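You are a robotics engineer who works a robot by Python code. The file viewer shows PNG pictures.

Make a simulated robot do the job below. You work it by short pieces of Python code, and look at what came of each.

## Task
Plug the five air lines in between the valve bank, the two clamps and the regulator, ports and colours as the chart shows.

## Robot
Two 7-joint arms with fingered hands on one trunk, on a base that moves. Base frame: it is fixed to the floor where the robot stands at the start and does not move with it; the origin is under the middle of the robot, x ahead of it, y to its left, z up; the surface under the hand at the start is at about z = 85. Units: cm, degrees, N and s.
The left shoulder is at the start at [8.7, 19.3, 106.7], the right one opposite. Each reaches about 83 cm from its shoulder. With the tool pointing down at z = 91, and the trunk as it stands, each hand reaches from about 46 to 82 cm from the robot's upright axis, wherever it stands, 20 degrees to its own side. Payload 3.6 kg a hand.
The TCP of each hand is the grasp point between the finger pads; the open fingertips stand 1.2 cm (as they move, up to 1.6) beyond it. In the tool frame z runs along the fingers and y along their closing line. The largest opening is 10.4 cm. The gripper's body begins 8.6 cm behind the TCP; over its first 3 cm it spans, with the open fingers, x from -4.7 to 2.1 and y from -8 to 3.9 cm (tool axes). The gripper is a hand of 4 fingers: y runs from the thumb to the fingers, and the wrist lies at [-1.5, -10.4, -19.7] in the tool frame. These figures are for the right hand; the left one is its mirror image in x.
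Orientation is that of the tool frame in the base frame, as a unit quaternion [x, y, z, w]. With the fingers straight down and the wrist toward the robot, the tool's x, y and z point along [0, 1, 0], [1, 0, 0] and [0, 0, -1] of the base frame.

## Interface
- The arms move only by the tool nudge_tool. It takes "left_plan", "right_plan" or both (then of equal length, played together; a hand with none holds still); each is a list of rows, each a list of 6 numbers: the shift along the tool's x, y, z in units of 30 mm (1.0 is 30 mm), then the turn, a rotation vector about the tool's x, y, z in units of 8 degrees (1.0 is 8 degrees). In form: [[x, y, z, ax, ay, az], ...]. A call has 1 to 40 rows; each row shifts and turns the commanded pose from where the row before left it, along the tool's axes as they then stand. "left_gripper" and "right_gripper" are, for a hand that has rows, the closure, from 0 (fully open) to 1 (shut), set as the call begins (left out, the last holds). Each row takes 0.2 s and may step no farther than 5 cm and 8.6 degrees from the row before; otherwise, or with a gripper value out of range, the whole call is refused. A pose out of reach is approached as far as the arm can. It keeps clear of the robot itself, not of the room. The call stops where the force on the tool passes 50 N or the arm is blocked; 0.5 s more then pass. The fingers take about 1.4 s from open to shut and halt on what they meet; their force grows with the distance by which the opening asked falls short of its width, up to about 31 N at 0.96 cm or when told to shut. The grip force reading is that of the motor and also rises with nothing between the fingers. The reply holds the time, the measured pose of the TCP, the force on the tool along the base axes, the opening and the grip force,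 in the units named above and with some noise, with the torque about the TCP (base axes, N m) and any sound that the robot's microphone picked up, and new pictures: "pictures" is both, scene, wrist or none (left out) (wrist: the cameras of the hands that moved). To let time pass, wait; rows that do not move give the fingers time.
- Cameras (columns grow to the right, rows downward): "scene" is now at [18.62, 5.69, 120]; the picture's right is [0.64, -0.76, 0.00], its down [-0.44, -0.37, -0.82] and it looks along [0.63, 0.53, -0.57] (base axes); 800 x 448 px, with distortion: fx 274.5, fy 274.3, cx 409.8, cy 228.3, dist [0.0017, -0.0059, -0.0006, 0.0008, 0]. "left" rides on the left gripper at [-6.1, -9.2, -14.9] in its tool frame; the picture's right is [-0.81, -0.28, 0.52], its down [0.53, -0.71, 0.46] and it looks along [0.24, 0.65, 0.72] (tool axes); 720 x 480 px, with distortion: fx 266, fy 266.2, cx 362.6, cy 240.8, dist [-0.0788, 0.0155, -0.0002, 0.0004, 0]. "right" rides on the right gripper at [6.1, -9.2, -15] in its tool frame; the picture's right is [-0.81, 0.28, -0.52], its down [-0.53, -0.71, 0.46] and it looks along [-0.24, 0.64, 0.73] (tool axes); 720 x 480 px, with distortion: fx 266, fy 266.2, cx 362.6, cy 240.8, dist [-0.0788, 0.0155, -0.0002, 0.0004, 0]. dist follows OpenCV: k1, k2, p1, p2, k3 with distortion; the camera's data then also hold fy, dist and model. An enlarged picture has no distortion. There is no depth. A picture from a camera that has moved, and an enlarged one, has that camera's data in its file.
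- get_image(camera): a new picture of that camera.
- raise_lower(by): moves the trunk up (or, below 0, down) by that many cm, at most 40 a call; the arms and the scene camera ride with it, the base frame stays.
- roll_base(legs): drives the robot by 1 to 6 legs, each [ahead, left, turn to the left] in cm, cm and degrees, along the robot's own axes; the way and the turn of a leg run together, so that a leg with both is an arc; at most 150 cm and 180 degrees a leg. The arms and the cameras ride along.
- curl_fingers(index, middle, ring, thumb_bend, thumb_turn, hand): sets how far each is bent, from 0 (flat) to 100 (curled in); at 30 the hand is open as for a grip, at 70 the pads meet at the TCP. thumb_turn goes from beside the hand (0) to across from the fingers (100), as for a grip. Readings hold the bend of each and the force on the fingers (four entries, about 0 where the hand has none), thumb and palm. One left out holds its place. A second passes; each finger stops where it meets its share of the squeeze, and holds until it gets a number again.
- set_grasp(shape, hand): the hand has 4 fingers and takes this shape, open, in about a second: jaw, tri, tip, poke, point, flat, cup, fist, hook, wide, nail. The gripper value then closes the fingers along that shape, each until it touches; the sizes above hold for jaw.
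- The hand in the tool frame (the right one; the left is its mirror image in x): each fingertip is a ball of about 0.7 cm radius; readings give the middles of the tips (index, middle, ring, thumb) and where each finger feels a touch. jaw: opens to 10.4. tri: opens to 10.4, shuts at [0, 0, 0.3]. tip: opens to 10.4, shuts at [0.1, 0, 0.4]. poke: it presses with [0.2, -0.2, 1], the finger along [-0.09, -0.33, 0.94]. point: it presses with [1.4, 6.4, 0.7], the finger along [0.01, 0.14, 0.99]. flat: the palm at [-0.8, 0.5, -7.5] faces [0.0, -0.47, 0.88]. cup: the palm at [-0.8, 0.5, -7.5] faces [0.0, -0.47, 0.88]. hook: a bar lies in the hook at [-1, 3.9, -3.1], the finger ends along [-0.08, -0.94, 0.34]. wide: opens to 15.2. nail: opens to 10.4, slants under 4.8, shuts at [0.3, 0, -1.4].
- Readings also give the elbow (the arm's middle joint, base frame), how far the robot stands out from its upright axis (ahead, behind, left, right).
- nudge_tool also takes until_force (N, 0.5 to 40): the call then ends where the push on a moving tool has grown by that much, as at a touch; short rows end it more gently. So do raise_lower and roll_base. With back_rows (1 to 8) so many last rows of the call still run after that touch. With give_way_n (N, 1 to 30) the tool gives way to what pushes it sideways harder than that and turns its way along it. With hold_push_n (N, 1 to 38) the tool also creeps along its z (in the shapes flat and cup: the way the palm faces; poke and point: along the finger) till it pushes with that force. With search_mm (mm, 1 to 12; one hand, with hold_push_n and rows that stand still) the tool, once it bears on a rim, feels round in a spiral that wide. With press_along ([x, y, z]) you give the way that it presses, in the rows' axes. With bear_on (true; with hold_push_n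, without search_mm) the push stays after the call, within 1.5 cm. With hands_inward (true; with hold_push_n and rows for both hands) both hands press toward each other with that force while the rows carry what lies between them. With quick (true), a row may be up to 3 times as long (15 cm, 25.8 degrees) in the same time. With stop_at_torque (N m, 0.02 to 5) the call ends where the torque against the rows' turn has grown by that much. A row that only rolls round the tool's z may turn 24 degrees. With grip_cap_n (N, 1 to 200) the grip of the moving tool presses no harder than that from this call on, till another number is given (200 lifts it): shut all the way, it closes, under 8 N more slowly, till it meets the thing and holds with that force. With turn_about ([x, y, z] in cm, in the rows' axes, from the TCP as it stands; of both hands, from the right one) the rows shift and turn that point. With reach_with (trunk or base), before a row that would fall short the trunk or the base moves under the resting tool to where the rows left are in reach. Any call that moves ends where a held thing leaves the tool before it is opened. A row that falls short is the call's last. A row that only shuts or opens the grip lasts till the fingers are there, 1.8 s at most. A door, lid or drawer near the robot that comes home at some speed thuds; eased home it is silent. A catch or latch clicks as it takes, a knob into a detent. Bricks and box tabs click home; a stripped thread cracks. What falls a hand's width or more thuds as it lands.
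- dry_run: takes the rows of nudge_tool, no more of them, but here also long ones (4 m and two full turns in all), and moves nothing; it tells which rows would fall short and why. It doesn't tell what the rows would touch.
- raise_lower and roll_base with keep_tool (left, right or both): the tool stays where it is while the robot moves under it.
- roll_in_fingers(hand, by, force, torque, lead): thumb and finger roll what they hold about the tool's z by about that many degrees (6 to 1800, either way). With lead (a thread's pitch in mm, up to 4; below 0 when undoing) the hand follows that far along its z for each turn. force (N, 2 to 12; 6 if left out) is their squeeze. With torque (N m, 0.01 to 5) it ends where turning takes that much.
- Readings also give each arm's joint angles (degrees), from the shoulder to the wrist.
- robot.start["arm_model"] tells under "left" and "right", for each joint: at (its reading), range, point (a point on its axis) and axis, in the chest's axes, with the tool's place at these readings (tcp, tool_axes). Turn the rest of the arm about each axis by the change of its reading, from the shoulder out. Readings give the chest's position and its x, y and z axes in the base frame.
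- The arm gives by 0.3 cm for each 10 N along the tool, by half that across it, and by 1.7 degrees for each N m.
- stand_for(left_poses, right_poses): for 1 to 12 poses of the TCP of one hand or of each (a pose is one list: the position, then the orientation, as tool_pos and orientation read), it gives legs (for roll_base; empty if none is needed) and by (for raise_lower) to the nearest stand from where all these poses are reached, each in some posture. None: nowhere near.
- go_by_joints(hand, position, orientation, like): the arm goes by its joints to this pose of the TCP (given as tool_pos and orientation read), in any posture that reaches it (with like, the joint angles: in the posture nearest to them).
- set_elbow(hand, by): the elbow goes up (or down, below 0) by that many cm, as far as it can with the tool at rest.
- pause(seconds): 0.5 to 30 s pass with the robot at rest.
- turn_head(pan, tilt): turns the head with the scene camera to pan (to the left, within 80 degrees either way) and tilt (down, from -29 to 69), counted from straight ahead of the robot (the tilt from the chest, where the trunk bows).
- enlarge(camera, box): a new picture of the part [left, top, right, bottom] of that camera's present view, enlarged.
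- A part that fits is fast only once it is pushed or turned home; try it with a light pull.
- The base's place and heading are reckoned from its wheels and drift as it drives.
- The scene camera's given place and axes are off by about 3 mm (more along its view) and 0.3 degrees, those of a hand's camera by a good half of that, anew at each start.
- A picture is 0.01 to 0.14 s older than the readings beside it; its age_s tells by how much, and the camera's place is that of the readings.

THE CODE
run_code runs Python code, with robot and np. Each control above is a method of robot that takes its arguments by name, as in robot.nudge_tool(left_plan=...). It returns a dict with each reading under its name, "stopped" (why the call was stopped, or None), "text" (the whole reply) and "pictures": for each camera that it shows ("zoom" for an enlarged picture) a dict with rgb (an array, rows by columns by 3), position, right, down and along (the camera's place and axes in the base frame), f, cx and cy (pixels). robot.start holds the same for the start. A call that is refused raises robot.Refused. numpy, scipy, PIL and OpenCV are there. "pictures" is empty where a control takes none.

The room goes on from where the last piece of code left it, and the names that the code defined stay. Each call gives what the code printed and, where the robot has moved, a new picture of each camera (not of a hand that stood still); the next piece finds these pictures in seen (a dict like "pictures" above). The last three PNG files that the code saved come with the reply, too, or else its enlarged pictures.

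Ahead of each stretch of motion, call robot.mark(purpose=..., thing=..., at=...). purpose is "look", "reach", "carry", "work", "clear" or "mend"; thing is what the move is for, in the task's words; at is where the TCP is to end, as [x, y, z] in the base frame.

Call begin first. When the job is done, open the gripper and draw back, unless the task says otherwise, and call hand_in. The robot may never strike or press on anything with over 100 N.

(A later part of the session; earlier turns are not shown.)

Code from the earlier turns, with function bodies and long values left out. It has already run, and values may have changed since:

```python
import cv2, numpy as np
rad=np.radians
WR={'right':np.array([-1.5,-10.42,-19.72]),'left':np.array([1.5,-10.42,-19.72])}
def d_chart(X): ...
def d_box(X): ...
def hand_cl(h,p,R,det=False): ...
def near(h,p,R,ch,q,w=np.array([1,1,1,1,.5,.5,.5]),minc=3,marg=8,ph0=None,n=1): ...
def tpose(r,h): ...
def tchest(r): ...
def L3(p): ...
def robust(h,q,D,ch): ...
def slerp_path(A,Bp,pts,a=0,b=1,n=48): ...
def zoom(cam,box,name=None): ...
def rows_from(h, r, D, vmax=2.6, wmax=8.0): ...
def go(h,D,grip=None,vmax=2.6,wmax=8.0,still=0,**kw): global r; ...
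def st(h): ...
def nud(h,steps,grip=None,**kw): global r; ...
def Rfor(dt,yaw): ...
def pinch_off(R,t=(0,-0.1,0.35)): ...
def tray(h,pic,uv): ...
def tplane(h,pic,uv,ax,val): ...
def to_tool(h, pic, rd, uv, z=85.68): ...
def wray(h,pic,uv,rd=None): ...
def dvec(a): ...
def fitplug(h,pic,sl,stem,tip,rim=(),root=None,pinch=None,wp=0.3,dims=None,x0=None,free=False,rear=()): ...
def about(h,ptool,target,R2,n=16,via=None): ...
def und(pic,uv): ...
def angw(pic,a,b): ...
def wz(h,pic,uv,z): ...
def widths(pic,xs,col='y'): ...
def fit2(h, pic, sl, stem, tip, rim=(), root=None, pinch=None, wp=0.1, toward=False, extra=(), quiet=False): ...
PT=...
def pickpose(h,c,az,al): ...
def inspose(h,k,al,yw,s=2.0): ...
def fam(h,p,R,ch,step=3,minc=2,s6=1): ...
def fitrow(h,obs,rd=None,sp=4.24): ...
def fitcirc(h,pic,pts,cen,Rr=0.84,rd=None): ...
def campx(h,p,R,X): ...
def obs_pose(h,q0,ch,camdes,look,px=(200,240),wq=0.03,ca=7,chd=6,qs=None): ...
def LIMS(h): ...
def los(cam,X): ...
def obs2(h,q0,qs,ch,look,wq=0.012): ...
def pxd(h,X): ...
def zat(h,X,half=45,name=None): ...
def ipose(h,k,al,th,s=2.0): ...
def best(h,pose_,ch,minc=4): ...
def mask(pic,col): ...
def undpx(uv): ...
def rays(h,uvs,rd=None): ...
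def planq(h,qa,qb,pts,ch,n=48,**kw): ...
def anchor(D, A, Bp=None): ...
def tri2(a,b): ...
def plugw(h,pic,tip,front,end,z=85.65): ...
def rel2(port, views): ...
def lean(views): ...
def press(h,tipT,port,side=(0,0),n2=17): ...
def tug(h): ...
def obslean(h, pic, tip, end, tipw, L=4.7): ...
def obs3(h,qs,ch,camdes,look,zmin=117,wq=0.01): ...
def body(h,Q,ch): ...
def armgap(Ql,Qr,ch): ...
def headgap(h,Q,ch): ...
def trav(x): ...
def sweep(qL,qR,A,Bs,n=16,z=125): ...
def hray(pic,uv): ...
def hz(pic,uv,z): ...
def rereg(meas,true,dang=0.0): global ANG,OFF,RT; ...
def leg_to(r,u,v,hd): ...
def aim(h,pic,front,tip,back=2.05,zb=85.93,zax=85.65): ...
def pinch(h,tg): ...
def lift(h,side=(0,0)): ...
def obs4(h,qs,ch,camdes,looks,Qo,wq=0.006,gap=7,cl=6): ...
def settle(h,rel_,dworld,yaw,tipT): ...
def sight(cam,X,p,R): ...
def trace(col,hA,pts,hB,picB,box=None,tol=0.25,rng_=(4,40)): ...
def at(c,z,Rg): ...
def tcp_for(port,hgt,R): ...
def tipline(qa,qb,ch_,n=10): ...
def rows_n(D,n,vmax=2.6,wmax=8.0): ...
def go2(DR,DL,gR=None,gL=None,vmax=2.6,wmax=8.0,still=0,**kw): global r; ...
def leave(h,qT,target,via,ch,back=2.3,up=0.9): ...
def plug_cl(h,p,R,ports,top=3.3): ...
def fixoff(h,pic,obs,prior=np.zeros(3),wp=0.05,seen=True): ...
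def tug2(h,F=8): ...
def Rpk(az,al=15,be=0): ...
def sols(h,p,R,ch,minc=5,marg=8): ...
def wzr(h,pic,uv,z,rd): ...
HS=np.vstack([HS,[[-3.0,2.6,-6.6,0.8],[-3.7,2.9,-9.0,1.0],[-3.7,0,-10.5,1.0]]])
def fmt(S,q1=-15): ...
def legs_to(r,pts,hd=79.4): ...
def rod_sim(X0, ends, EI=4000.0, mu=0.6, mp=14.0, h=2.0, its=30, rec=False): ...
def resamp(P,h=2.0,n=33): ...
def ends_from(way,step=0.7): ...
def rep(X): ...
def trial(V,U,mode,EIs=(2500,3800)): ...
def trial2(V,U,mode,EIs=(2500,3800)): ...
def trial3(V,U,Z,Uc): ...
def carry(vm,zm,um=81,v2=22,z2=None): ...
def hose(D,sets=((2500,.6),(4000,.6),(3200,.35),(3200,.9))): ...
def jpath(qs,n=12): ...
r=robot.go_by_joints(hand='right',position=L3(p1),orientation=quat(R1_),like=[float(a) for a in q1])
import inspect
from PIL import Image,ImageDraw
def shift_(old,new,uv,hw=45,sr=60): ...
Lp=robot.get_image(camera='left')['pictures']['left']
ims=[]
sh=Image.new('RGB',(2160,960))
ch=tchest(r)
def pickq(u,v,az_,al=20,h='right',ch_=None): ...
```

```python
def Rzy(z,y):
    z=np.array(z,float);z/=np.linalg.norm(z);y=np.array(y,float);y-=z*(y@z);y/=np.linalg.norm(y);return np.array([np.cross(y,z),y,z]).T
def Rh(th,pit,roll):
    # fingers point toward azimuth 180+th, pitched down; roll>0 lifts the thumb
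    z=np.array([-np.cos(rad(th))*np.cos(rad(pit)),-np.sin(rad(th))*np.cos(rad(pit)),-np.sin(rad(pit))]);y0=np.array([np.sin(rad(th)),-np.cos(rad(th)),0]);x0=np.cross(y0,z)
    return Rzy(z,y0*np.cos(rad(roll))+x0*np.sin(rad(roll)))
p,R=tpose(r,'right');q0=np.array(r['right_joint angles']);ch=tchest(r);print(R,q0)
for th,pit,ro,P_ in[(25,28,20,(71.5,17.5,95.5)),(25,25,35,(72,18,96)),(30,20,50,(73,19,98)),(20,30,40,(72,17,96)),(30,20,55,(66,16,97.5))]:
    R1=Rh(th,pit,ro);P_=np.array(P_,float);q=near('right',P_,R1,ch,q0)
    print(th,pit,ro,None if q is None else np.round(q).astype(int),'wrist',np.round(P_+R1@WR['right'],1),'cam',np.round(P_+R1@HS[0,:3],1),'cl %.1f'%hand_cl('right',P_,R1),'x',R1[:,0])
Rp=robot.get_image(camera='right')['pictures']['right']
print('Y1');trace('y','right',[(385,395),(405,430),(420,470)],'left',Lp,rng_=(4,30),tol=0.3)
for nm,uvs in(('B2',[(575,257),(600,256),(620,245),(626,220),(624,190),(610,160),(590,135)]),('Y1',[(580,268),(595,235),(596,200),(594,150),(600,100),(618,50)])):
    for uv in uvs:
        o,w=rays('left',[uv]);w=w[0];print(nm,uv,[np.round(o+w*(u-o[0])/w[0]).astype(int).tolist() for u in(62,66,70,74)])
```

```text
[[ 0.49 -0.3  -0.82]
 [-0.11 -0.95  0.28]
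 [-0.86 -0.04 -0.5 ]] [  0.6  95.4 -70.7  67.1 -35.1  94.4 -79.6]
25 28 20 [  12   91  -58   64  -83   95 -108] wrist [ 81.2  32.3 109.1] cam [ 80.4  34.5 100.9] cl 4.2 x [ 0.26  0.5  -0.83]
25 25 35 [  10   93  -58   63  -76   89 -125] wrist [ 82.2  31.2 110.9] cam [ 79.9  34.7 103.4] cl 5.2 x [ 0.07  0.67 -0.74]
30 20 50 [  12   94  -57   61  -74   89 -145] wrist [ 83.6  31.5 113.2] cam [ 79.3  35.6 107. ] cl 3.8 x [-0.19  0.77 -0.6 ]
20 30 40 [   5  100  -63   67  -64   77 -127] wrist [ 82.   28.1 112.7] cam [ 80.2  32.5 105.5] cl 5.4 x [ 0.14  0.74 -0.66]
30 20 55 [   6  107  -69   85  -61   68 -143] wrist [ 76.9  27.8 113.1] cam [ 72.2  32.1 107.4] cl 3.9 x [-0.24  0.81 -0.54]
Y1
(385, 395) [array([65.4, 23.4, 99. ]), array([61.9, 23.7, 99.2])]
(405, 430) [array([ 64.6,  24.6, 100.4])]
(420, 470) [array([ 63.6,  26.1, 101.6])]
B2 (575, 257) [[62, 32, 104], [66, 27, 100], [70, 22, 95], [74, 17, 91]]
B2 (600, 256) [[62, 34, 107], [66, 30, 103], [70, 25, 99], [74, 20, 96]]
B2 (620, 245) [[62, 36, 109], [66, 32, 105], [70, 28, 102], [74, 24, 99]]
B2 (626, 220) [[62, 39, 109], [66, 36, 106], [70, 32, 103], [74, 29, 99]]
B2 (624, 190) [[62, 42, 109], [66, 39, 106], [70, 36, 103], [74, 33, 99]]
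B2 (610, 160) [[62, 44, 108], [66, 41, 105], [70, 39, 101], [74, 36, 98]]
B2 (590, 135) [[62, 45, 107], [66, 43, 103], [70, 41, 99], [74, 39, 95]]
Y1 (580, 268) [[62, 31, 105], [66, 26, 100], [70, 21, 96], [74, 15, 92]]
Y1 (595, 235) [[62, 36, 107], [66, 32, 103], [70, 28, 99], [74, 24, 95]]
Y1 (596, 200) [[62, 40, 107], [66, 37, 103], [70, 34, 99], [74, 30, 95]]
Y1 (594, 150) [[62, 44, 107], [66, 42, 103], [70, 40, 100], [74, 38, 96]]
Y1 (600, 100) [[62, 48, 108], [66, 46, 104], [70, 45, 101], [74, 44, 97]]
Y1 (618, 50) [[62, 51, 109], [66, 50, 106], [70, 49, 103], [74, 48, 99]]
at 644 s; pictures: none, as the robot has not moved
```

```python
R1=Rh(25,25,35);P1=np.array([72.5,18,96.]);q1=near('right',P1,R1,ch,q0)
D,Q=planq('right',q0,q1,[p,np.array([64.5,16.6,95.7]),np.array([68.5,16.3,95.6]),P1],ch)
D=anchor(D,(p,R),(P1,R1));robust('right',q0,D,ch)
for i in range(0,49,6):
    a,b=D[i];print(np.round(a,1),np.round(Q[i]).astype(int),'wrist',np.round(a+b@WR['right']),'env %.1f'%hand_cl('right',a,b),'plug4 %.1f'%plug_cl('right',a,b,['4']))
print(robot.dry_run(right_plan=rows_from('right',r,D))['text'][:100])
```

```text
end [  10   93  -57   61  -77   90 -126] [ 63.  22. 130.] min arm 7.8 hand 2.4 maxerr [0. 0.]
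  end [   5   93  -53   61  -77   89 -126] [ 63.  22. 130.] min arm 7.8 hand 2.4 maxerr [0. 0.]
  end [  -3   93  -46   61  -76   89 -126] [ 63.  22. 130.] min arm 7.8 hand 2.4 maxerr [0. 0.]
[61.2 18.2 95.7] [  1  95 -71  67 -35  94 -80] wrist [ 80.  23. 107.] env 2.3 plug4 1.4
[62.5 17.4 95.7] [  2  95 -70  66 -41  94 -85] wrist [ 80.  24. 108.] env 2.6 plug4 2.5
[63.9 16.8 95.7] [  3  95 -68  65 -46  93 -91] wrist [ 81.  24. 108.] env 2.8 plug4 3.5
[65.3 16.5 95.7] [  4  95 -67  64 -52  92 -97] wrist [ 81.  25. 109.] env 3.0 plug4 4.6
[66.8 16.4 95.6] [   5   94  -66   63  -57   92 -103] wrist [ 82.  26. 109.] env 3.2 plug4 5.7
[68.3 16.3 95.6] [   7   94  -64   62  -63   91 -108] wrist [ 82.  27. 109.] env 3.5 plug4 6.7
[69.8 16.5 95.6] [   8   93  -62   62  -68   90 -114] wrist [ 82.  28. 110.] env 4.1 plug4 7.7
[71.2 17.1 95.8] [  10   93  -61   61  -73   90 -120] wrist [ 83.  30. 110.] env 4.9 plug4 8.7
[72.5 18.  96. ] [  12   92  -58   61  -77   90 -126] wrist [ 83.  31. 111.] env 4.7 plug4 9.0
every row is in reach
right fingertips at the last pose, as now bent (base frame): [[71.4, 32.5, 96.
at 644 s; pictures: scene
```

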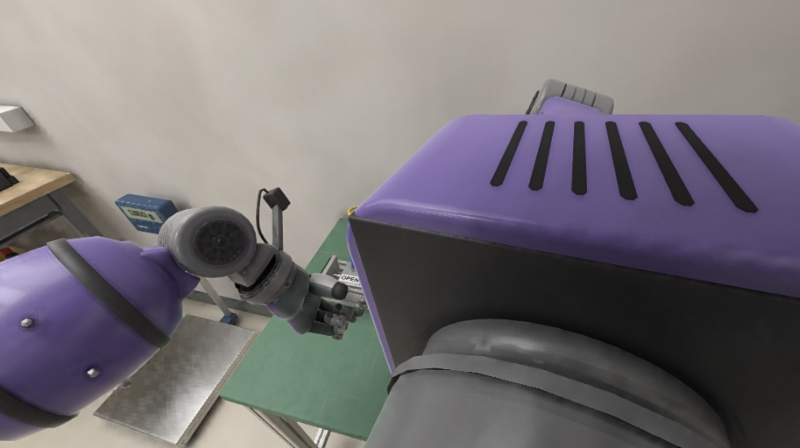

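```python
robot.mark(purpose='mend',thing='red air line, slipped from the fingers',at=L3(P1))
go('right',D,vmax=1.6,wmax=6,still=1)
Lp=robot.get_image(camera='left')['pictures']['left'];Rp=robot.get_image(camera='right')['pictures']['right']
def views():
    global Lp,Rp
    Lp=robot.get_image(camera='left')['pictures']['left'];Rp=robot.get_image(camera='right')['pictures']['right']
    Image.fromarray(np.array(Lp['rgb']).astype('uint8')).crop((400,130,720,450)).resize((1280,1280),Image.LANCZOS).save('a.png')
    Image.fromarray(np.array(Rp['rgb']).astype('uint8')).resize((1440,960),Image.LANCZOS).save('rr.png')
views()
```

```text
t 647.1 stop None | p [72.59 17.88 95.96] F [-1.  -0.4  0.6] open 0.0 ff 19.4 [0.0, 0.1, 0.1, 0.1, 0.1, 0.1]
   idx [ 0.38  0.3  -1.38] thb [ 0.16 -0.64 -1.57] q [   9   92  -56   61  -78   90 -126] elb [ 63.  22. 129.]
at 647 s; pictures: scene, right, a.png, rr.png
```

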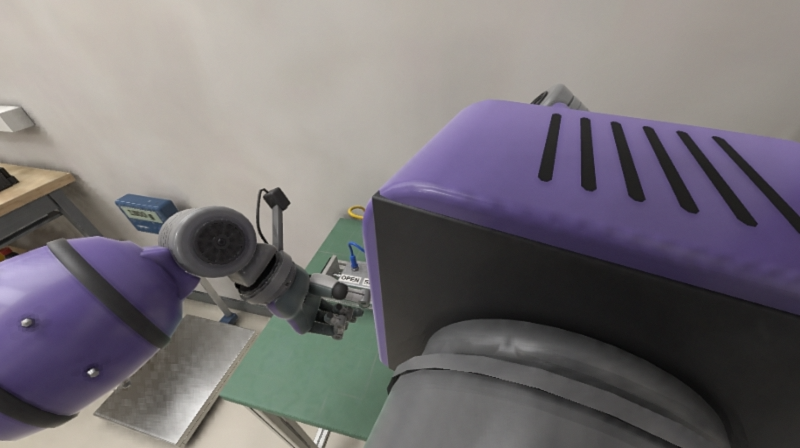

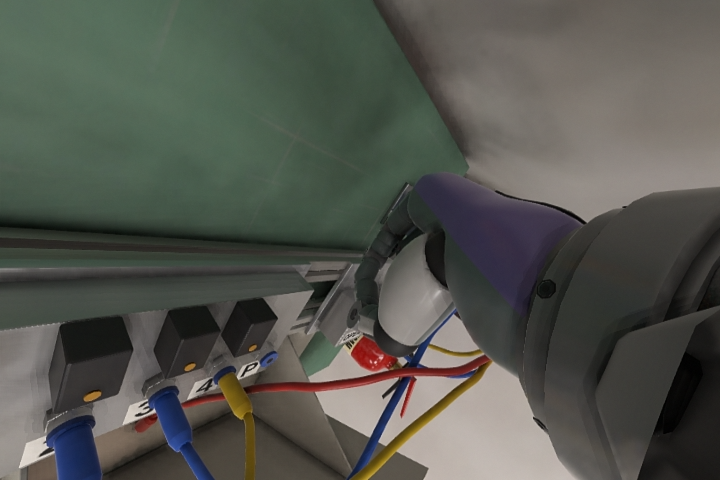

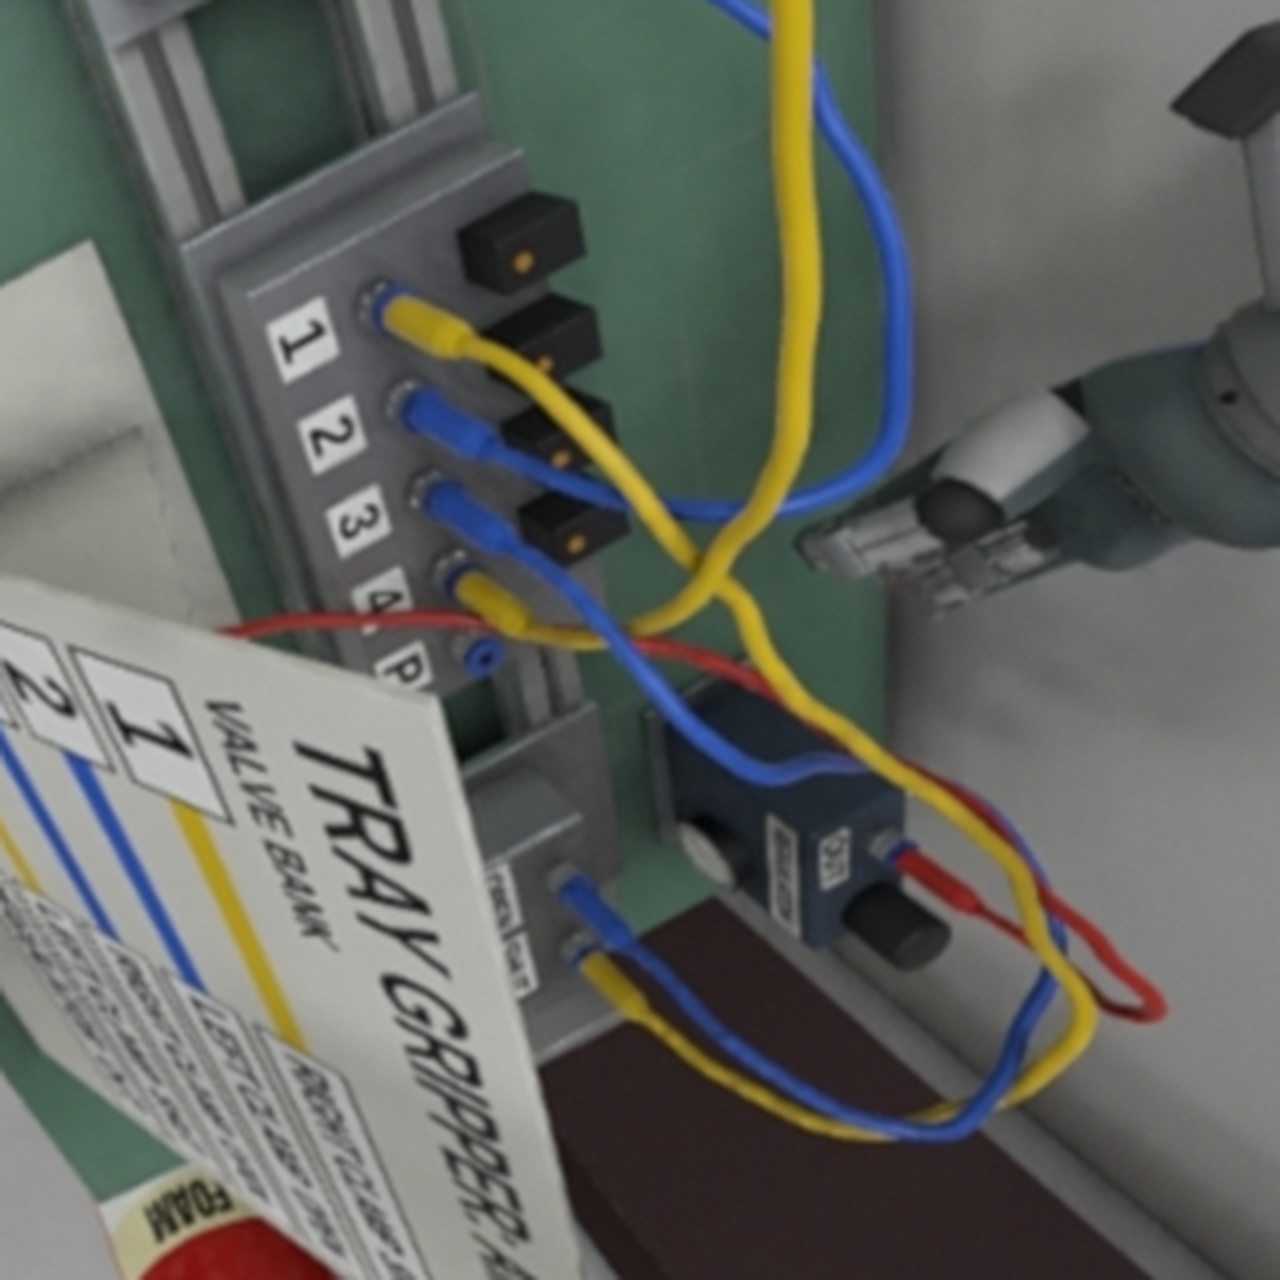

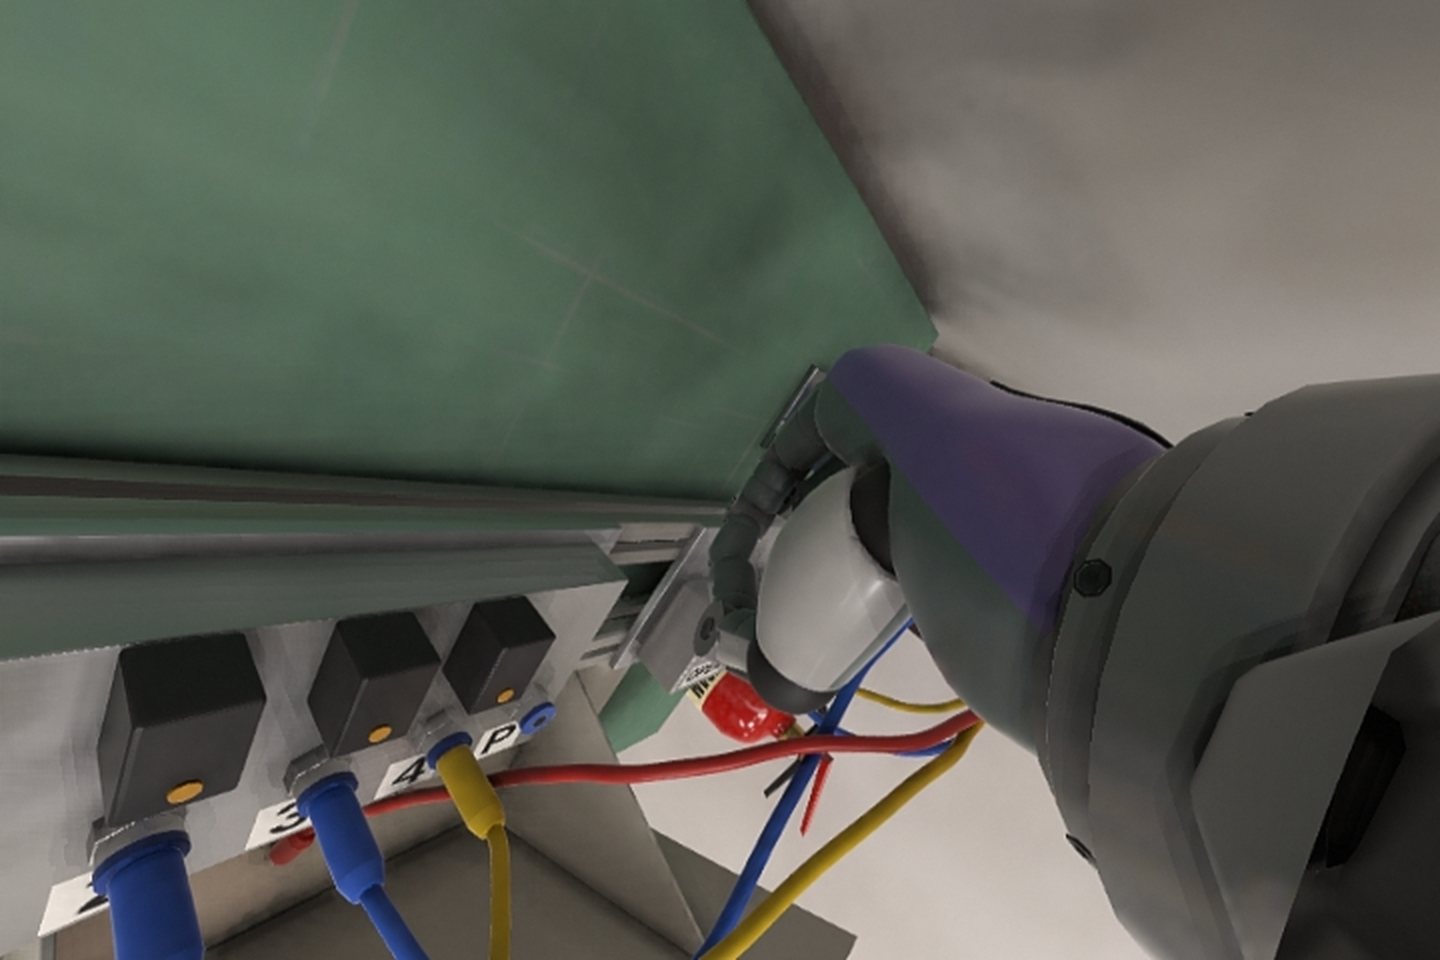

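```python
print('red');trace('r','right',[(190,403),(215,397),(255,389),(280,386),(310,387),(340,384),(370,378),(400,372),(430,371),(460,370),(485,360)],'left',Lp,rng_=(4,50),tol=0.3)
print('blue');trace('b','right',[(355,475),(372,440),(390,405),(405,378),(420,350),(440,325),(453,313)],'left',Lp,rng_=(4,40),tol=0.3)
print('yel');trace('y','right',[(360,475),(385,452),(410,428),(440,405),(470,383),(487,366)],'left',Lp,rng_=(4,40),tol=0.3)
for uv in[(138,428),(155,418)]:
    o,w=rays('right',[uv]);w=w[0];print(uv,[np.round(o+w*(z-o[2])/w[2],1) for z in(86,87,88,89)])
z1=zoom('right',[120,385,210,445]);z2=zoom('right',[240,320,420,440])
```

```text
red
(190, 403) [array([56.7, 22.5, 91.1])]
(215, 397) [array([59.7, 22.1, 92.9])]
(255, 389) []
(280, 386) []
(310, 387) [array([65.9, 19.9, 97.7])]
(340, 384) [array([67.2, 18.8, 99. ])]
(370, 378) []
(400, 372) []
(430, 371) []
(460, 370) [array([ 71.6,  13.3, 104. ]), array([ 70.2,  10.1, 104.3])]
(485, 360) [array([ 71.6,   7.9, 105.4])]
blue
(355, 475) [array([ 64.2,  19.6, 103.4]), array([ 58.7,  14.7, 103.7])]
(372, 440) [array([ 65.6,  18.1, 102.8]), array([ 59.8,  11.9, 102.9])]
(390, 405) [array([ 67.4,  16.5, 102.1]), array([ 61.1,   8.2, 101.9])]
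(405, 378) [array([ 62.4,   4.5, 101.1])]
(420, 350) [array([ 64.1,  -0.1, 100.1])]
(440, 325) []
(453, 313) []
yel
(360, 475) [array([ 66.2,  21.1, 103.5]), array([ 57.8,  13.5, 104.1])]
(385, 452) [array([ 67.1,  19.5, 103.7]), array([ 58.9,  10.5, 104.5])]
(410, 428) [array([ 68.2,  17.7, 103.9]), array([ 60.3,   7.2, 104.8])]
(440, 405) [array([ 69.6,  15.4, 104.4]), array([ 62.7,   3.5, 105.7])]
(470, 383) [array([ 71.1,  12.7, 105.2])]
(487, 366) [array([ 71.9,   9.6, 105.6])]
(138, 428) [array([45. , 22.5, 86. ]), array([47.2, 23.2, 87. ]), array([49.3, 23.8, 88. ]), array([51.4, 24.5, 89. ])]
(155, 418) [array([45.7, 21.1, 86. ]), array([47.8, 21.8, 87. ]), array([49.9, 22.6, 88. ]), array([52. , 23.4, 89. ])]
at 647 s; pictures: 855_zoom.png, 856_zoom.png
```

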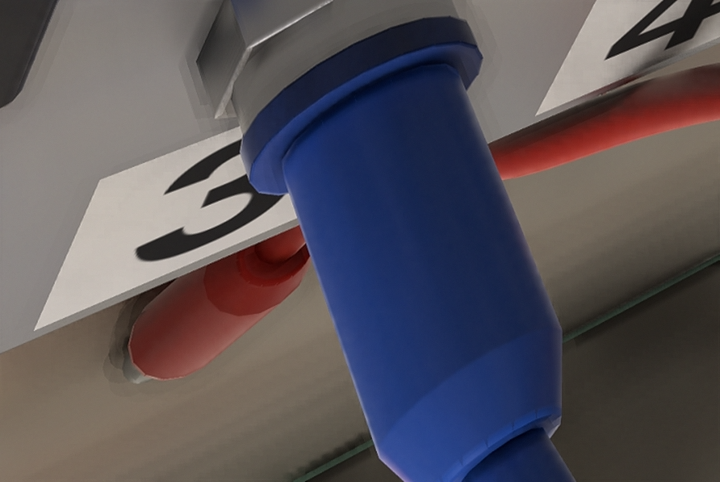

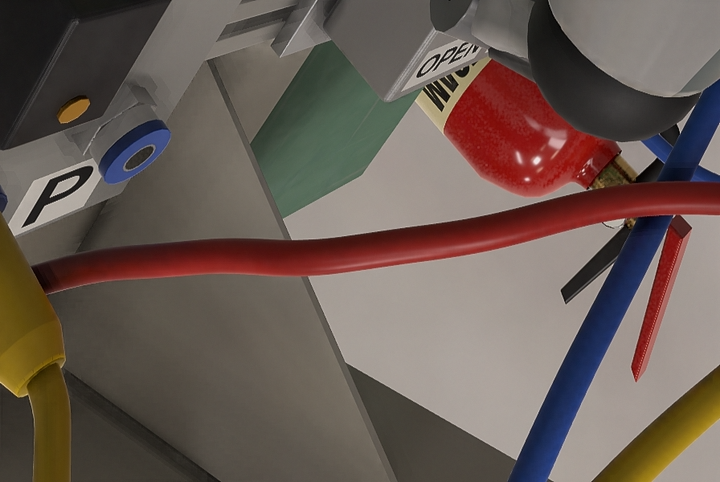

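```python
H=np.array([65.8,19.5,97.6]);t_=np.array([-0.72,0.35,-0.6]);t_/=np.linalg.norm(t_)
OH=np.array([[64.2,19.6,103.4],[65.6,18.1,102.8],[67.4,16.5,102.1],[70,14,102],[62.3,22.3,103],[66.2,21.1,103.5],[67.1,19.5,103.7],[68.2,17.7,103.9],[69.6,15.4,104.4],[64.5,24.3,103.2],[61.9,23.7,99.2],[63.6,26.1,101.6],[66,32,103],[66,37,103],[67,27,100],[70,25,99],[70,28,102],[70,32,103],[70,36,103]])
p,R=tpose(r,'right');q0=np.array(r['right_joint angles'])
for th,pit,ro in[(25,25,35),(25,20,45),(30,20,45),(35,20,50),(20,15,45),(30,12,50)]:
    R1=Rh(th,pit,ro);P_=H-R1@np.array([0.1,0,0.1]);q=near('right',P_,R1,ch,q0);X=P_+HS[:,:3]@R1.T
    dd_=np.linalg.norm(X[:,None]-OH[None],axis=2)-HS[:,3:4]-0.3
    print(th,pit,ro,np.round(q).astype(int),'t in tool',R1.T@t_,'cl %.1f'%hand_cl('right',P_,R1),'hose %.1f'%dd_.min(),np.unravel_index(dd_.argmin(),dd_.shape),'wrist',np.round(P_+R1@WR['right']))
```

```text
25 25 35 [   9  104  -62   86  -71   82 -112] t in tool [ 0.63 -0.32  0.71] cl 2.9 hose 0.9 (np.int64(8), np.int64(15)) wrist [ 76.  33. 113.]
25 20 45 [   8  103  -62   82  -66   81 -126] t in tool [ 0.72 -0.16  0.68] cl 2.3 hose 0.8 (np.int64(8), np.int64(15)) wrist [ 77.  32. 112.]
30 20 45 [   9  103  -62   85  -71   81 -126] t in tool [ 0.76 -0.18  0.63] cl 2.2 hose 0.7 (np.int64(8), np.int64(15)) wrist [ 76.  33. 112.]
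35 20 50 [   9  105  -62   88  -72   77 -132] t in tool [ 0.81 -0.12  0.57] cl 2.0 hose 0.9 (np.int64(8), np.int64(15)) wrist [ 75.  33. 113.]
20 15 45 [   7   98  -60   73  -64   89 -130] t in tool [ 0.71 -0.1   0.69] cl 2.2 hose 0.6 (np.int64(8), np.int64(15)) wrist [ 80.  31. 111.]
30 12 50 [   9   97  -58   76  -70   89 -136] t in tool [ 0.82 -0.05  0.56] cl 1.7 hose 0.0 (np.int64(8), np.int64(15)) wrist [ 78.  33. 111.]
at 647 s; pictures: none, as the robot has not moved
```

```python
R1=Rh(30,20,45);PH=H-R1@np.array([0.1,0,0.1]);pre=PH-3.2*R1[:,2]
robot.mark(purpose='mend',thing='red air line: take its hose behind the bank',at=L3(PH))
r=robot.set_grasp(shape='tip',hand='right');st('right')
p,R=tpose(r,'right')
D=slerp_path(R,R1,[p,(p+pre)/2+[0.3,0.4,-0.1],pre],n=12)
go('right',D,grip=0.68,vmax=1.0,wmax=4,still=3)
print(r['right_fingertips'])
views()
```

```text
t 648.0 stop None | p [72.57 17.86 95.95] F [ 0.2 -0.5 -0.4] open 9.45 ff 0.0 [0.1, 0.0, 0.1, 0.0, 0.0, 0.0]
   idx [0.09 5.75 0.32] thb [-0.03 -5.66  0.2 ] q [   9   92  -56   61  -78   90 -126] elb [ 63.  22. 129.]
t 650.4 stop None | p [68.43 21.15 98.69] F [ 0.4 -0.8 -0.2] open 3.32 ff 0.0 [0.1, 0.1, 0.0, 0.0, 0.1, 0.0]
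   idx [-0.01  2.29  0.41] thb [ 0.07 -2.48  0.35] q [  10  100  -56   78  -73   88 -129] elb [ 63.  22. 134.]
[[-0.01, 2.29, 0.41], [-0.88, -0.39, -4.72], [-2.47, -0.69, -5.51], [0.07, -2.48, 0.35]]
at 650 s; pictures: scene, right, a.png, rr.png
```

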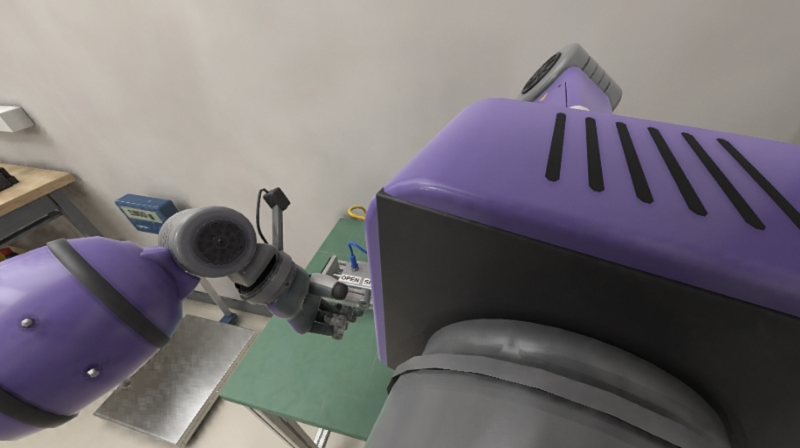

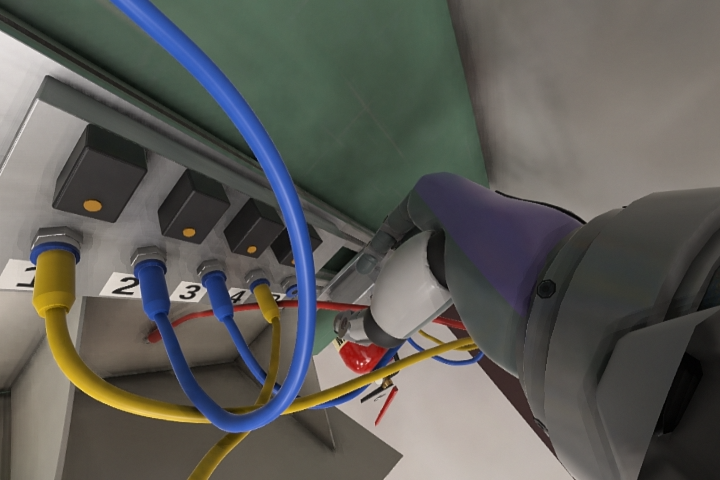

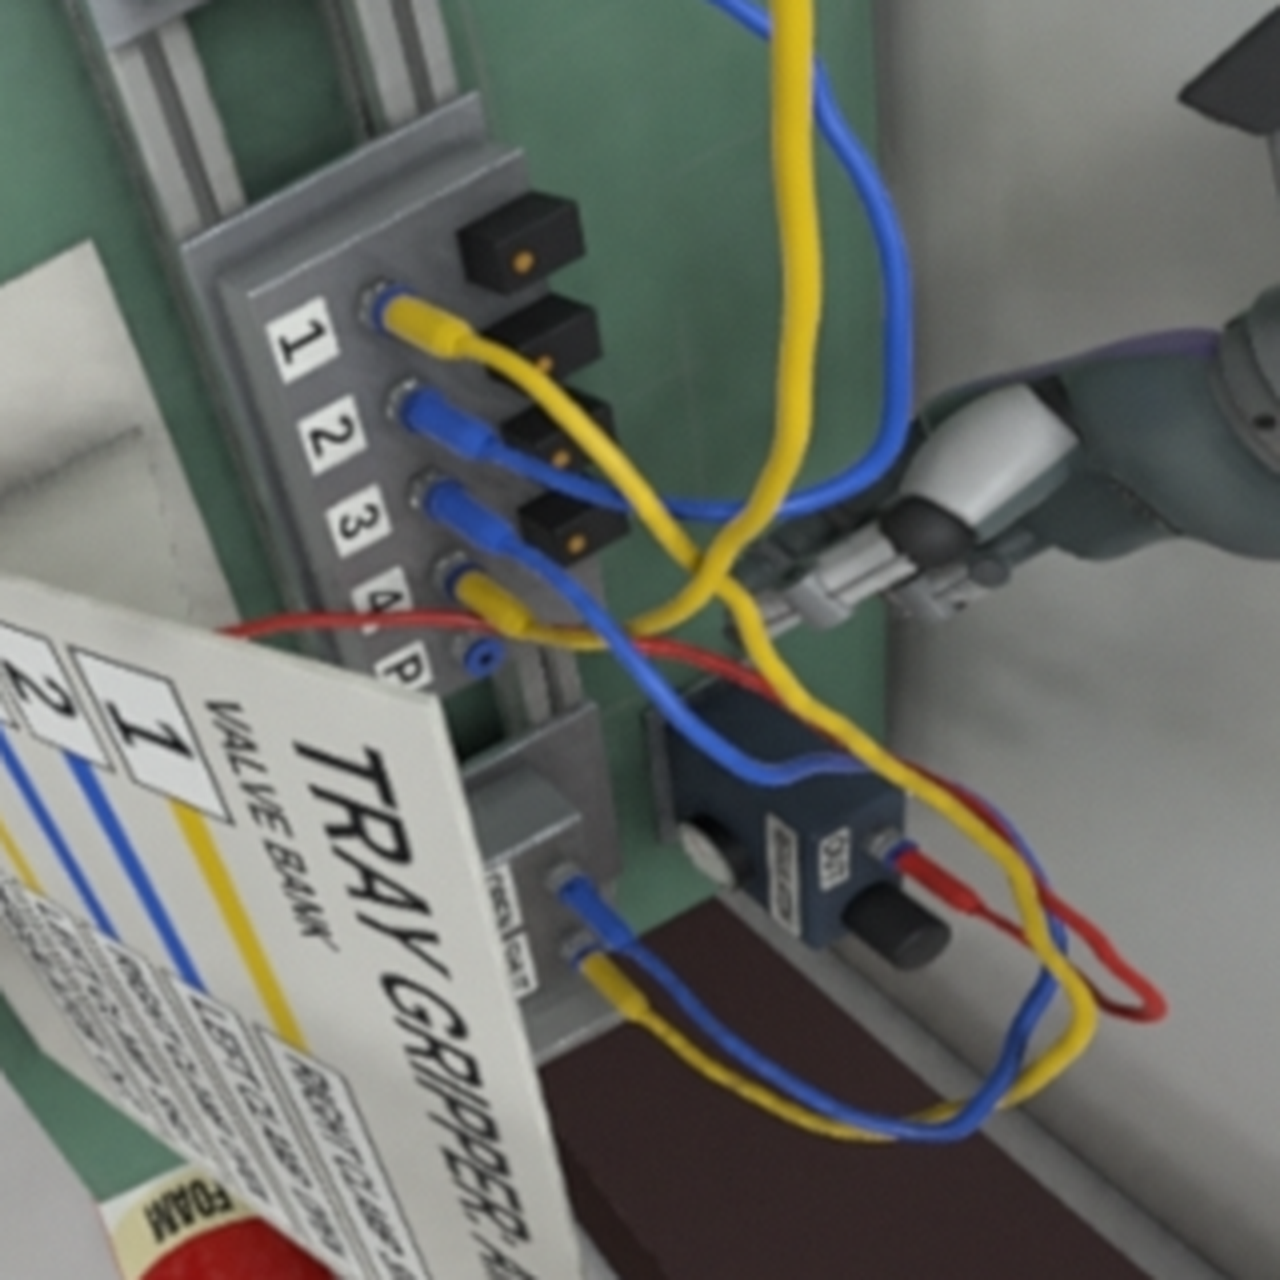

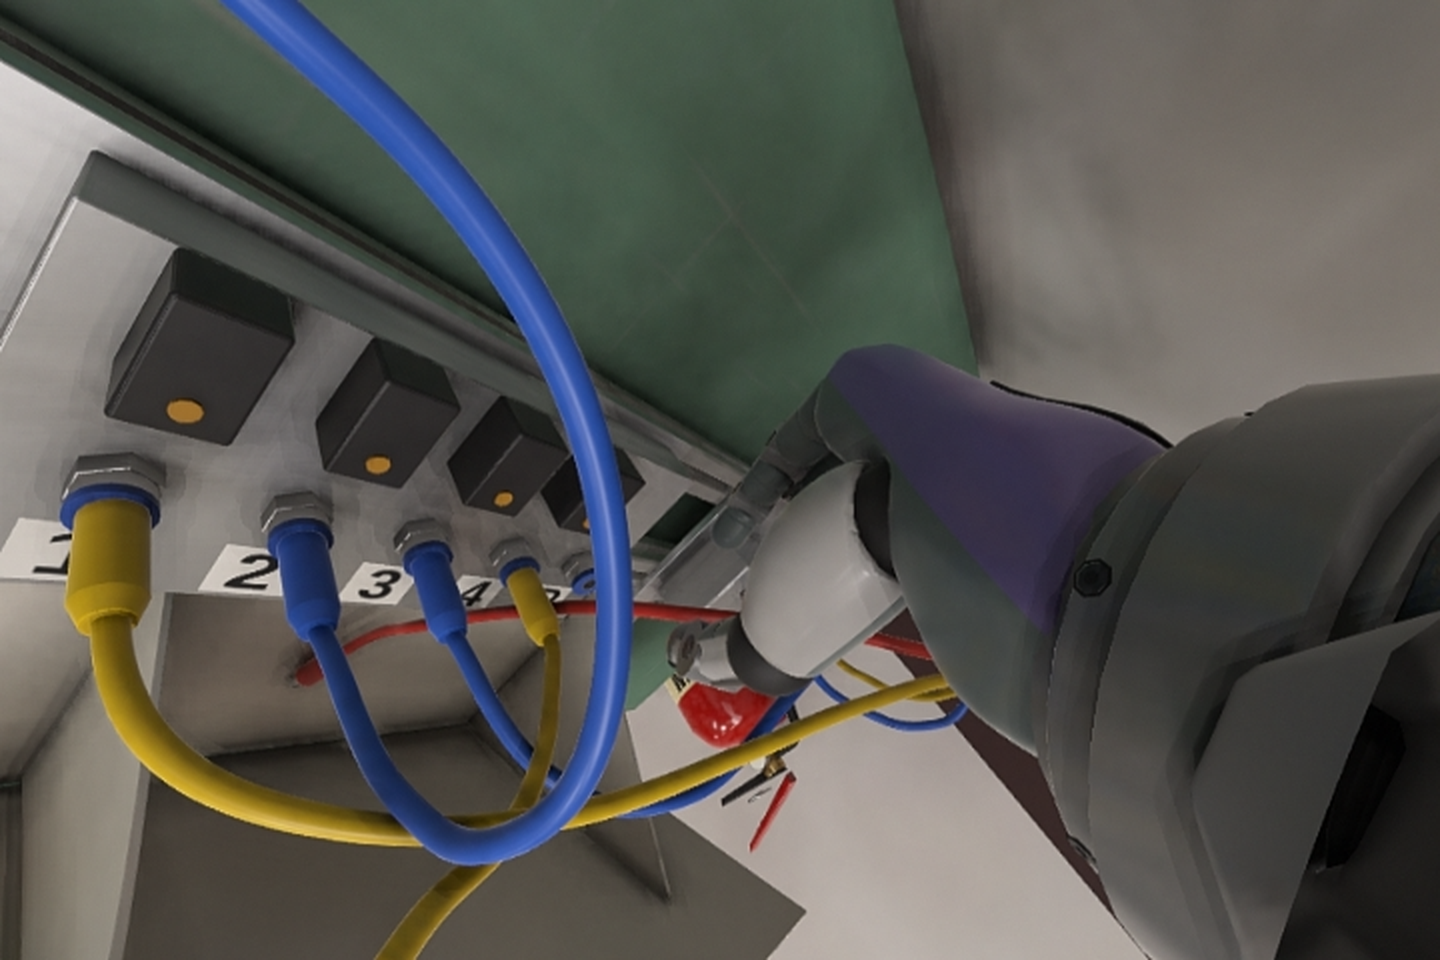

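```python
zr=zoom('right',[270,255,390,335],'zr');zl=zoom('left',[510,260,615,330],'zl')
print(pxd('right',PT['P']),pxd('left',PT['P']),pxd('right',H),pxd('left',H))
p,R=tpose(r,'right')
for f in (0,3): print(pxd('left',p+R@np.array(r['right_fingertips'][f])))
```

```text
[297.06 295.53] [520.72 298.18] [338.58 306.3 ] [566.36 293.64]
[583.82 278.61]
[586.07 286.44]
at 650 s; pictures: 862_zoom.png, 863_zoom.png
```

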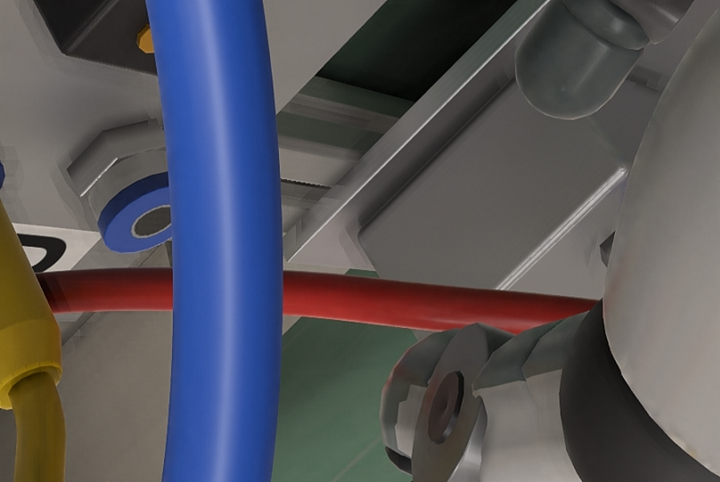

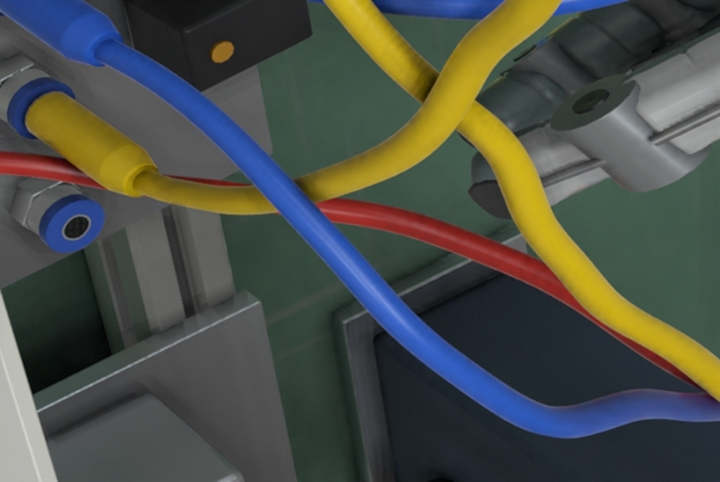

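```python
oR_,wR_=wray('right',zr,(155,222));oL_,wL_=wray('left',zl,(76,228))
X,e=tri2((oR_,wR_),(oL_,wL_));print('P',X,e)
# shift the left camera so that its ray to P meets the right camera's ray at P's height
PX=oR_+wR_*((X-oR_)@wR_);offL=(PX-oL_)-wL_*((PX-oL_)@wL_);print(PX,offL)
Lc=np.array([(90,176),(200,187),(260,197),(330,210),(400,220),(450,238),(500,258),(545,281)],float)
Ld=np.vstack([a+(b-a)*np.linspace(0,1,20,endpoint=False)[:,None] for a,b in zip(Lc[:-1],Lc[1:])]);Lr=[wray('left',zl,uv)[1] for uv in Ld]
HPts=[]
for uv in[(80,290),(160,288),(300,293),(360,298),(420,305),(480,310),(540,315)]:
    a=wray('right',zr,uv);res=[tri2(a,(oL_+offL,w)) for w in Lr];i=np.argmin([x[1] for x in res]);HPts.append(res[i][0])
    print(uv,Ld[i].round(),res[i][0],'%.2f'%res[i][1],'tool',R.T@(res[i][0]-p),'range %.1f'%np.linalg.norm(res[i][0]-a[0]))
print('f',zr['f'])
a=wray('right',zr,(568,72));print('index ball miss',R.T@(a[0]+a[1]*((p+R@np.array(r['right_fingertips'][0])-a[0])@a[1])-p))
```

```text
P [61.78 18.02 92.7 ] 0.07185936884171597
[61.77 18.04 92.67] [-0.01  0.04 -0.06]
(80, 290) [128. 180.] [62.23 21.04 94.65] 0.03 tool [ 3.47 -0.77  6.48] range 23.2
(160, 288) [189. 186.] [63.2  20.77 95.39] 0.02 tool [ 2.65 -0.58  5.57] range 22.6
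(300, 293) [292. 203.] [64.69 20.22 96.66] 0.01 tool [ 1.2  -0.31  4.17] range 21.7
(360, 298) [337. 211.] [65.3  20.01 97.22] 0.01 tool [ 0.58 -0.23  3.58] range 21.4
(420, 305) [386. 218.] [65.93 19.89 97.84] 0.00 tool [-0.01 -0.23  2.92] range 21.0
(480, 310) [428. 230.] [66.45 19.56 98.33] 0.00 tool [-0.65 -0.1   2.48] range 20.8
(540, 315) [468. 245.] [66.93 19.14 98.79] 0.02 tool [-1.33  0.08  2.13] range 20.8
f 1567.8
index ball miss [0.1  2.34 0.42]
at 650 s; pictures: none, as the robot has not moved
```

```python
s=R@np.array([-0.05,-0.12,2.78])
robot.mark(purpose='mend',thing='red air line: take its hose behind the bank',at=L3(p+s))
nud('right',[s*0.25,s*0.4,s*0.25,s*0.1,[0,0,0]])
nud('right',[[0,0,0]]*5,grip=1.0,grip_cap_n=8);print(r.get('right_touch'))
zr=zoom('right',[290,240,410,320],'zr');zl=zoom('left',[510,260,615,330],'zl')
```

```text
t 651.7 stop None | p [66.02 19.82 98.02] F [-0.5 -0.2  0.5] open 3.34 ff 0.1 [0.1, 0.0, 0.1, 0.1, 0.0, 0.0]
   idx [-0.01  2.29  0.41] thb [ 0.07 -2.48  0.35] q [   9  103  -61   84  -71   82 -126] elb [ 62.  22. 135.]
t 654.4 stop None | p [66.01 19.85 98.05] F [ 0.2 -0.1 -0.2] open 0.0 ff 8.0 [0.1, 0.0, 0.0, 0.0, 0.1, 0.0]
   idx [0.1  1.03 0.58] thb [ 0.11 -0.72  0.41] q [   9  103  -61   85  -71   82 -126] elb [ 62.  22. 135.]
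None
at 655 s; pictures: scene, right, 866_zoom.png, 867_zoom.png
```

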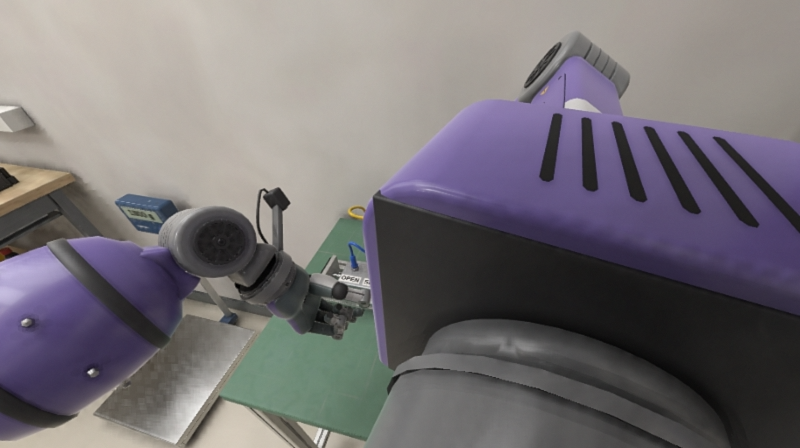

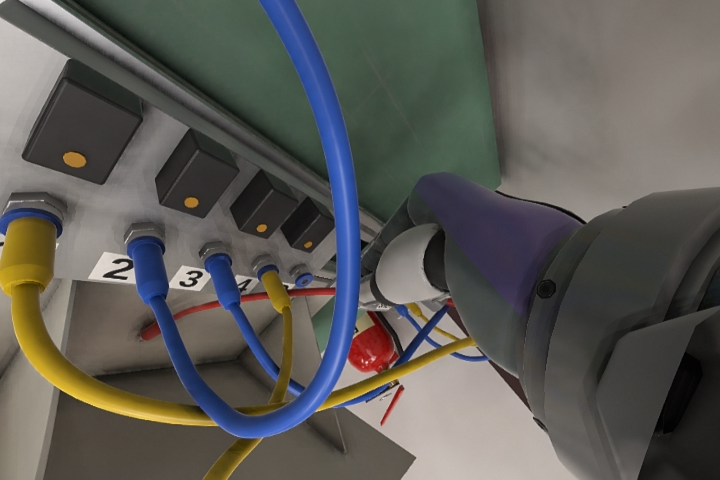

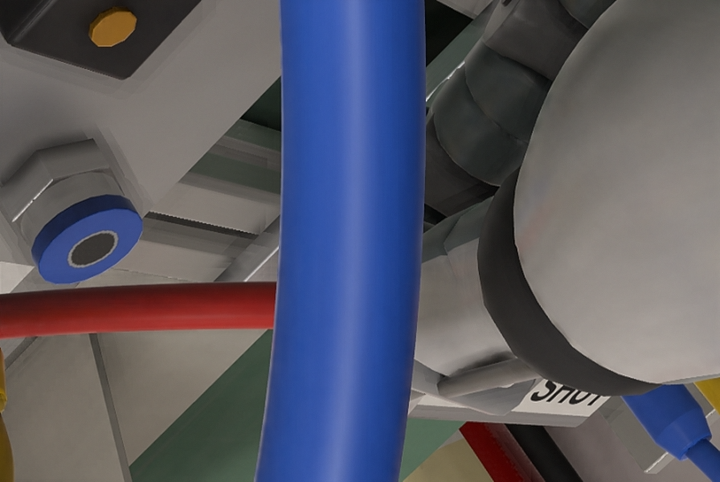

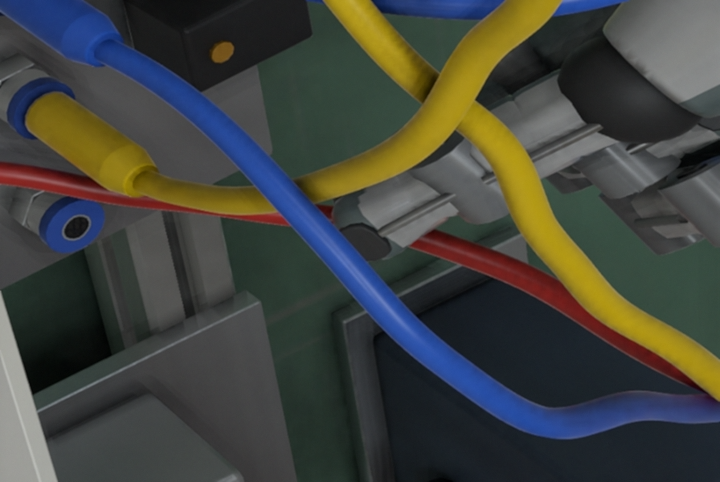

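```python
p,R=tpose(r,'right');print(r['right_finger forces'],r['right_fingertips'],r['right_bend'])
oR_,wR_=wray('right',zr,(93,249));oL_,wL_=wray('left',zl,(76,228))
X,e=tri2((oR_,wR_),(oL_,wL_));PX=oR_+wR_*((X-oR_)@wR_);offL=(PX-oL_)-wL_*((PX-oL_)@wL_);print(PX,offL,e)
Lc=np.array([(60,181),(130,197),(200,206),(270,213),(330,220),(420,241),(480,260),(545,287)],float)
Ld=np.vstack([a+(b-a)*np.linspace(0,1,20,endpoint=False)[:,None] for a,b in zip(Lc[:-1],Lc[1:])]);Lr=[wray('left',zl,uv)[1] for uv in Ld]
for uv in[(20,315),(100,310),(190,306),(270,305),(350,305),(430,308),(500,313)]:
    a=wray('right',zr,uv);res=[tri2(a,(oL_+offL,w)) for w in Lr];i=np.argmin([x[1] for x in res])
    print(uv,Ld[i].round(),res[i][0],'%.2f'%res[i][1],'tool',R.T@(res[i][0]-p))
_=zoom('left',[550,280,580,300],'zl2');_=zoom('right',[345,260,405,300],'zr2')
```

```text
[0.1, 0.0, 0.0, 0.0, 0.1, 0.0] [[0.1, 1.03, 0.58], [-0.91, -0.32, -5.38], [-2.47, -0.7, -6.14], [0.11, -0.72, 0.41]] [63.0, 98.0, 100.0, 32.0, 100.0]
[61.71 18.12 92.97] [ 0.01 -0.07  0.08] 0.10866563864270155
(20, 315) [109. 192.] [61.82 20.65 94.62] 0.01 tool [ 3.45 -0.5   4.22]
(100, 310) [158. 201.] [62.63 20.27 95.18] 0.01 tool [ 2.69 -0.22  3.55]
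(190, 306) [221. 208.] [63.61 19.99 95.94] 0.02 tool [ 1.85 -0.04  2.62]
(270, 305) [276. 214.] [64.44 19.79 96.61] 0.00 tool [1.14 0.09 1.81]
(350, 305) [330. 220.] [65.22 19.58 97.25] 0.02 tool [0.45 0.21 1.05]
(430, 308) [384. 233.] [65.93 19.25 97.88] 0.02 tool [-0.32  0.36  0.41]
(500, 313) [429. 244.] [66.51 18.95 98.42] 0.02 tool [-0.98  0.48 -0.1 ]
at 655 s; pictures: 869_zoom.png, 870_zoom.png
```

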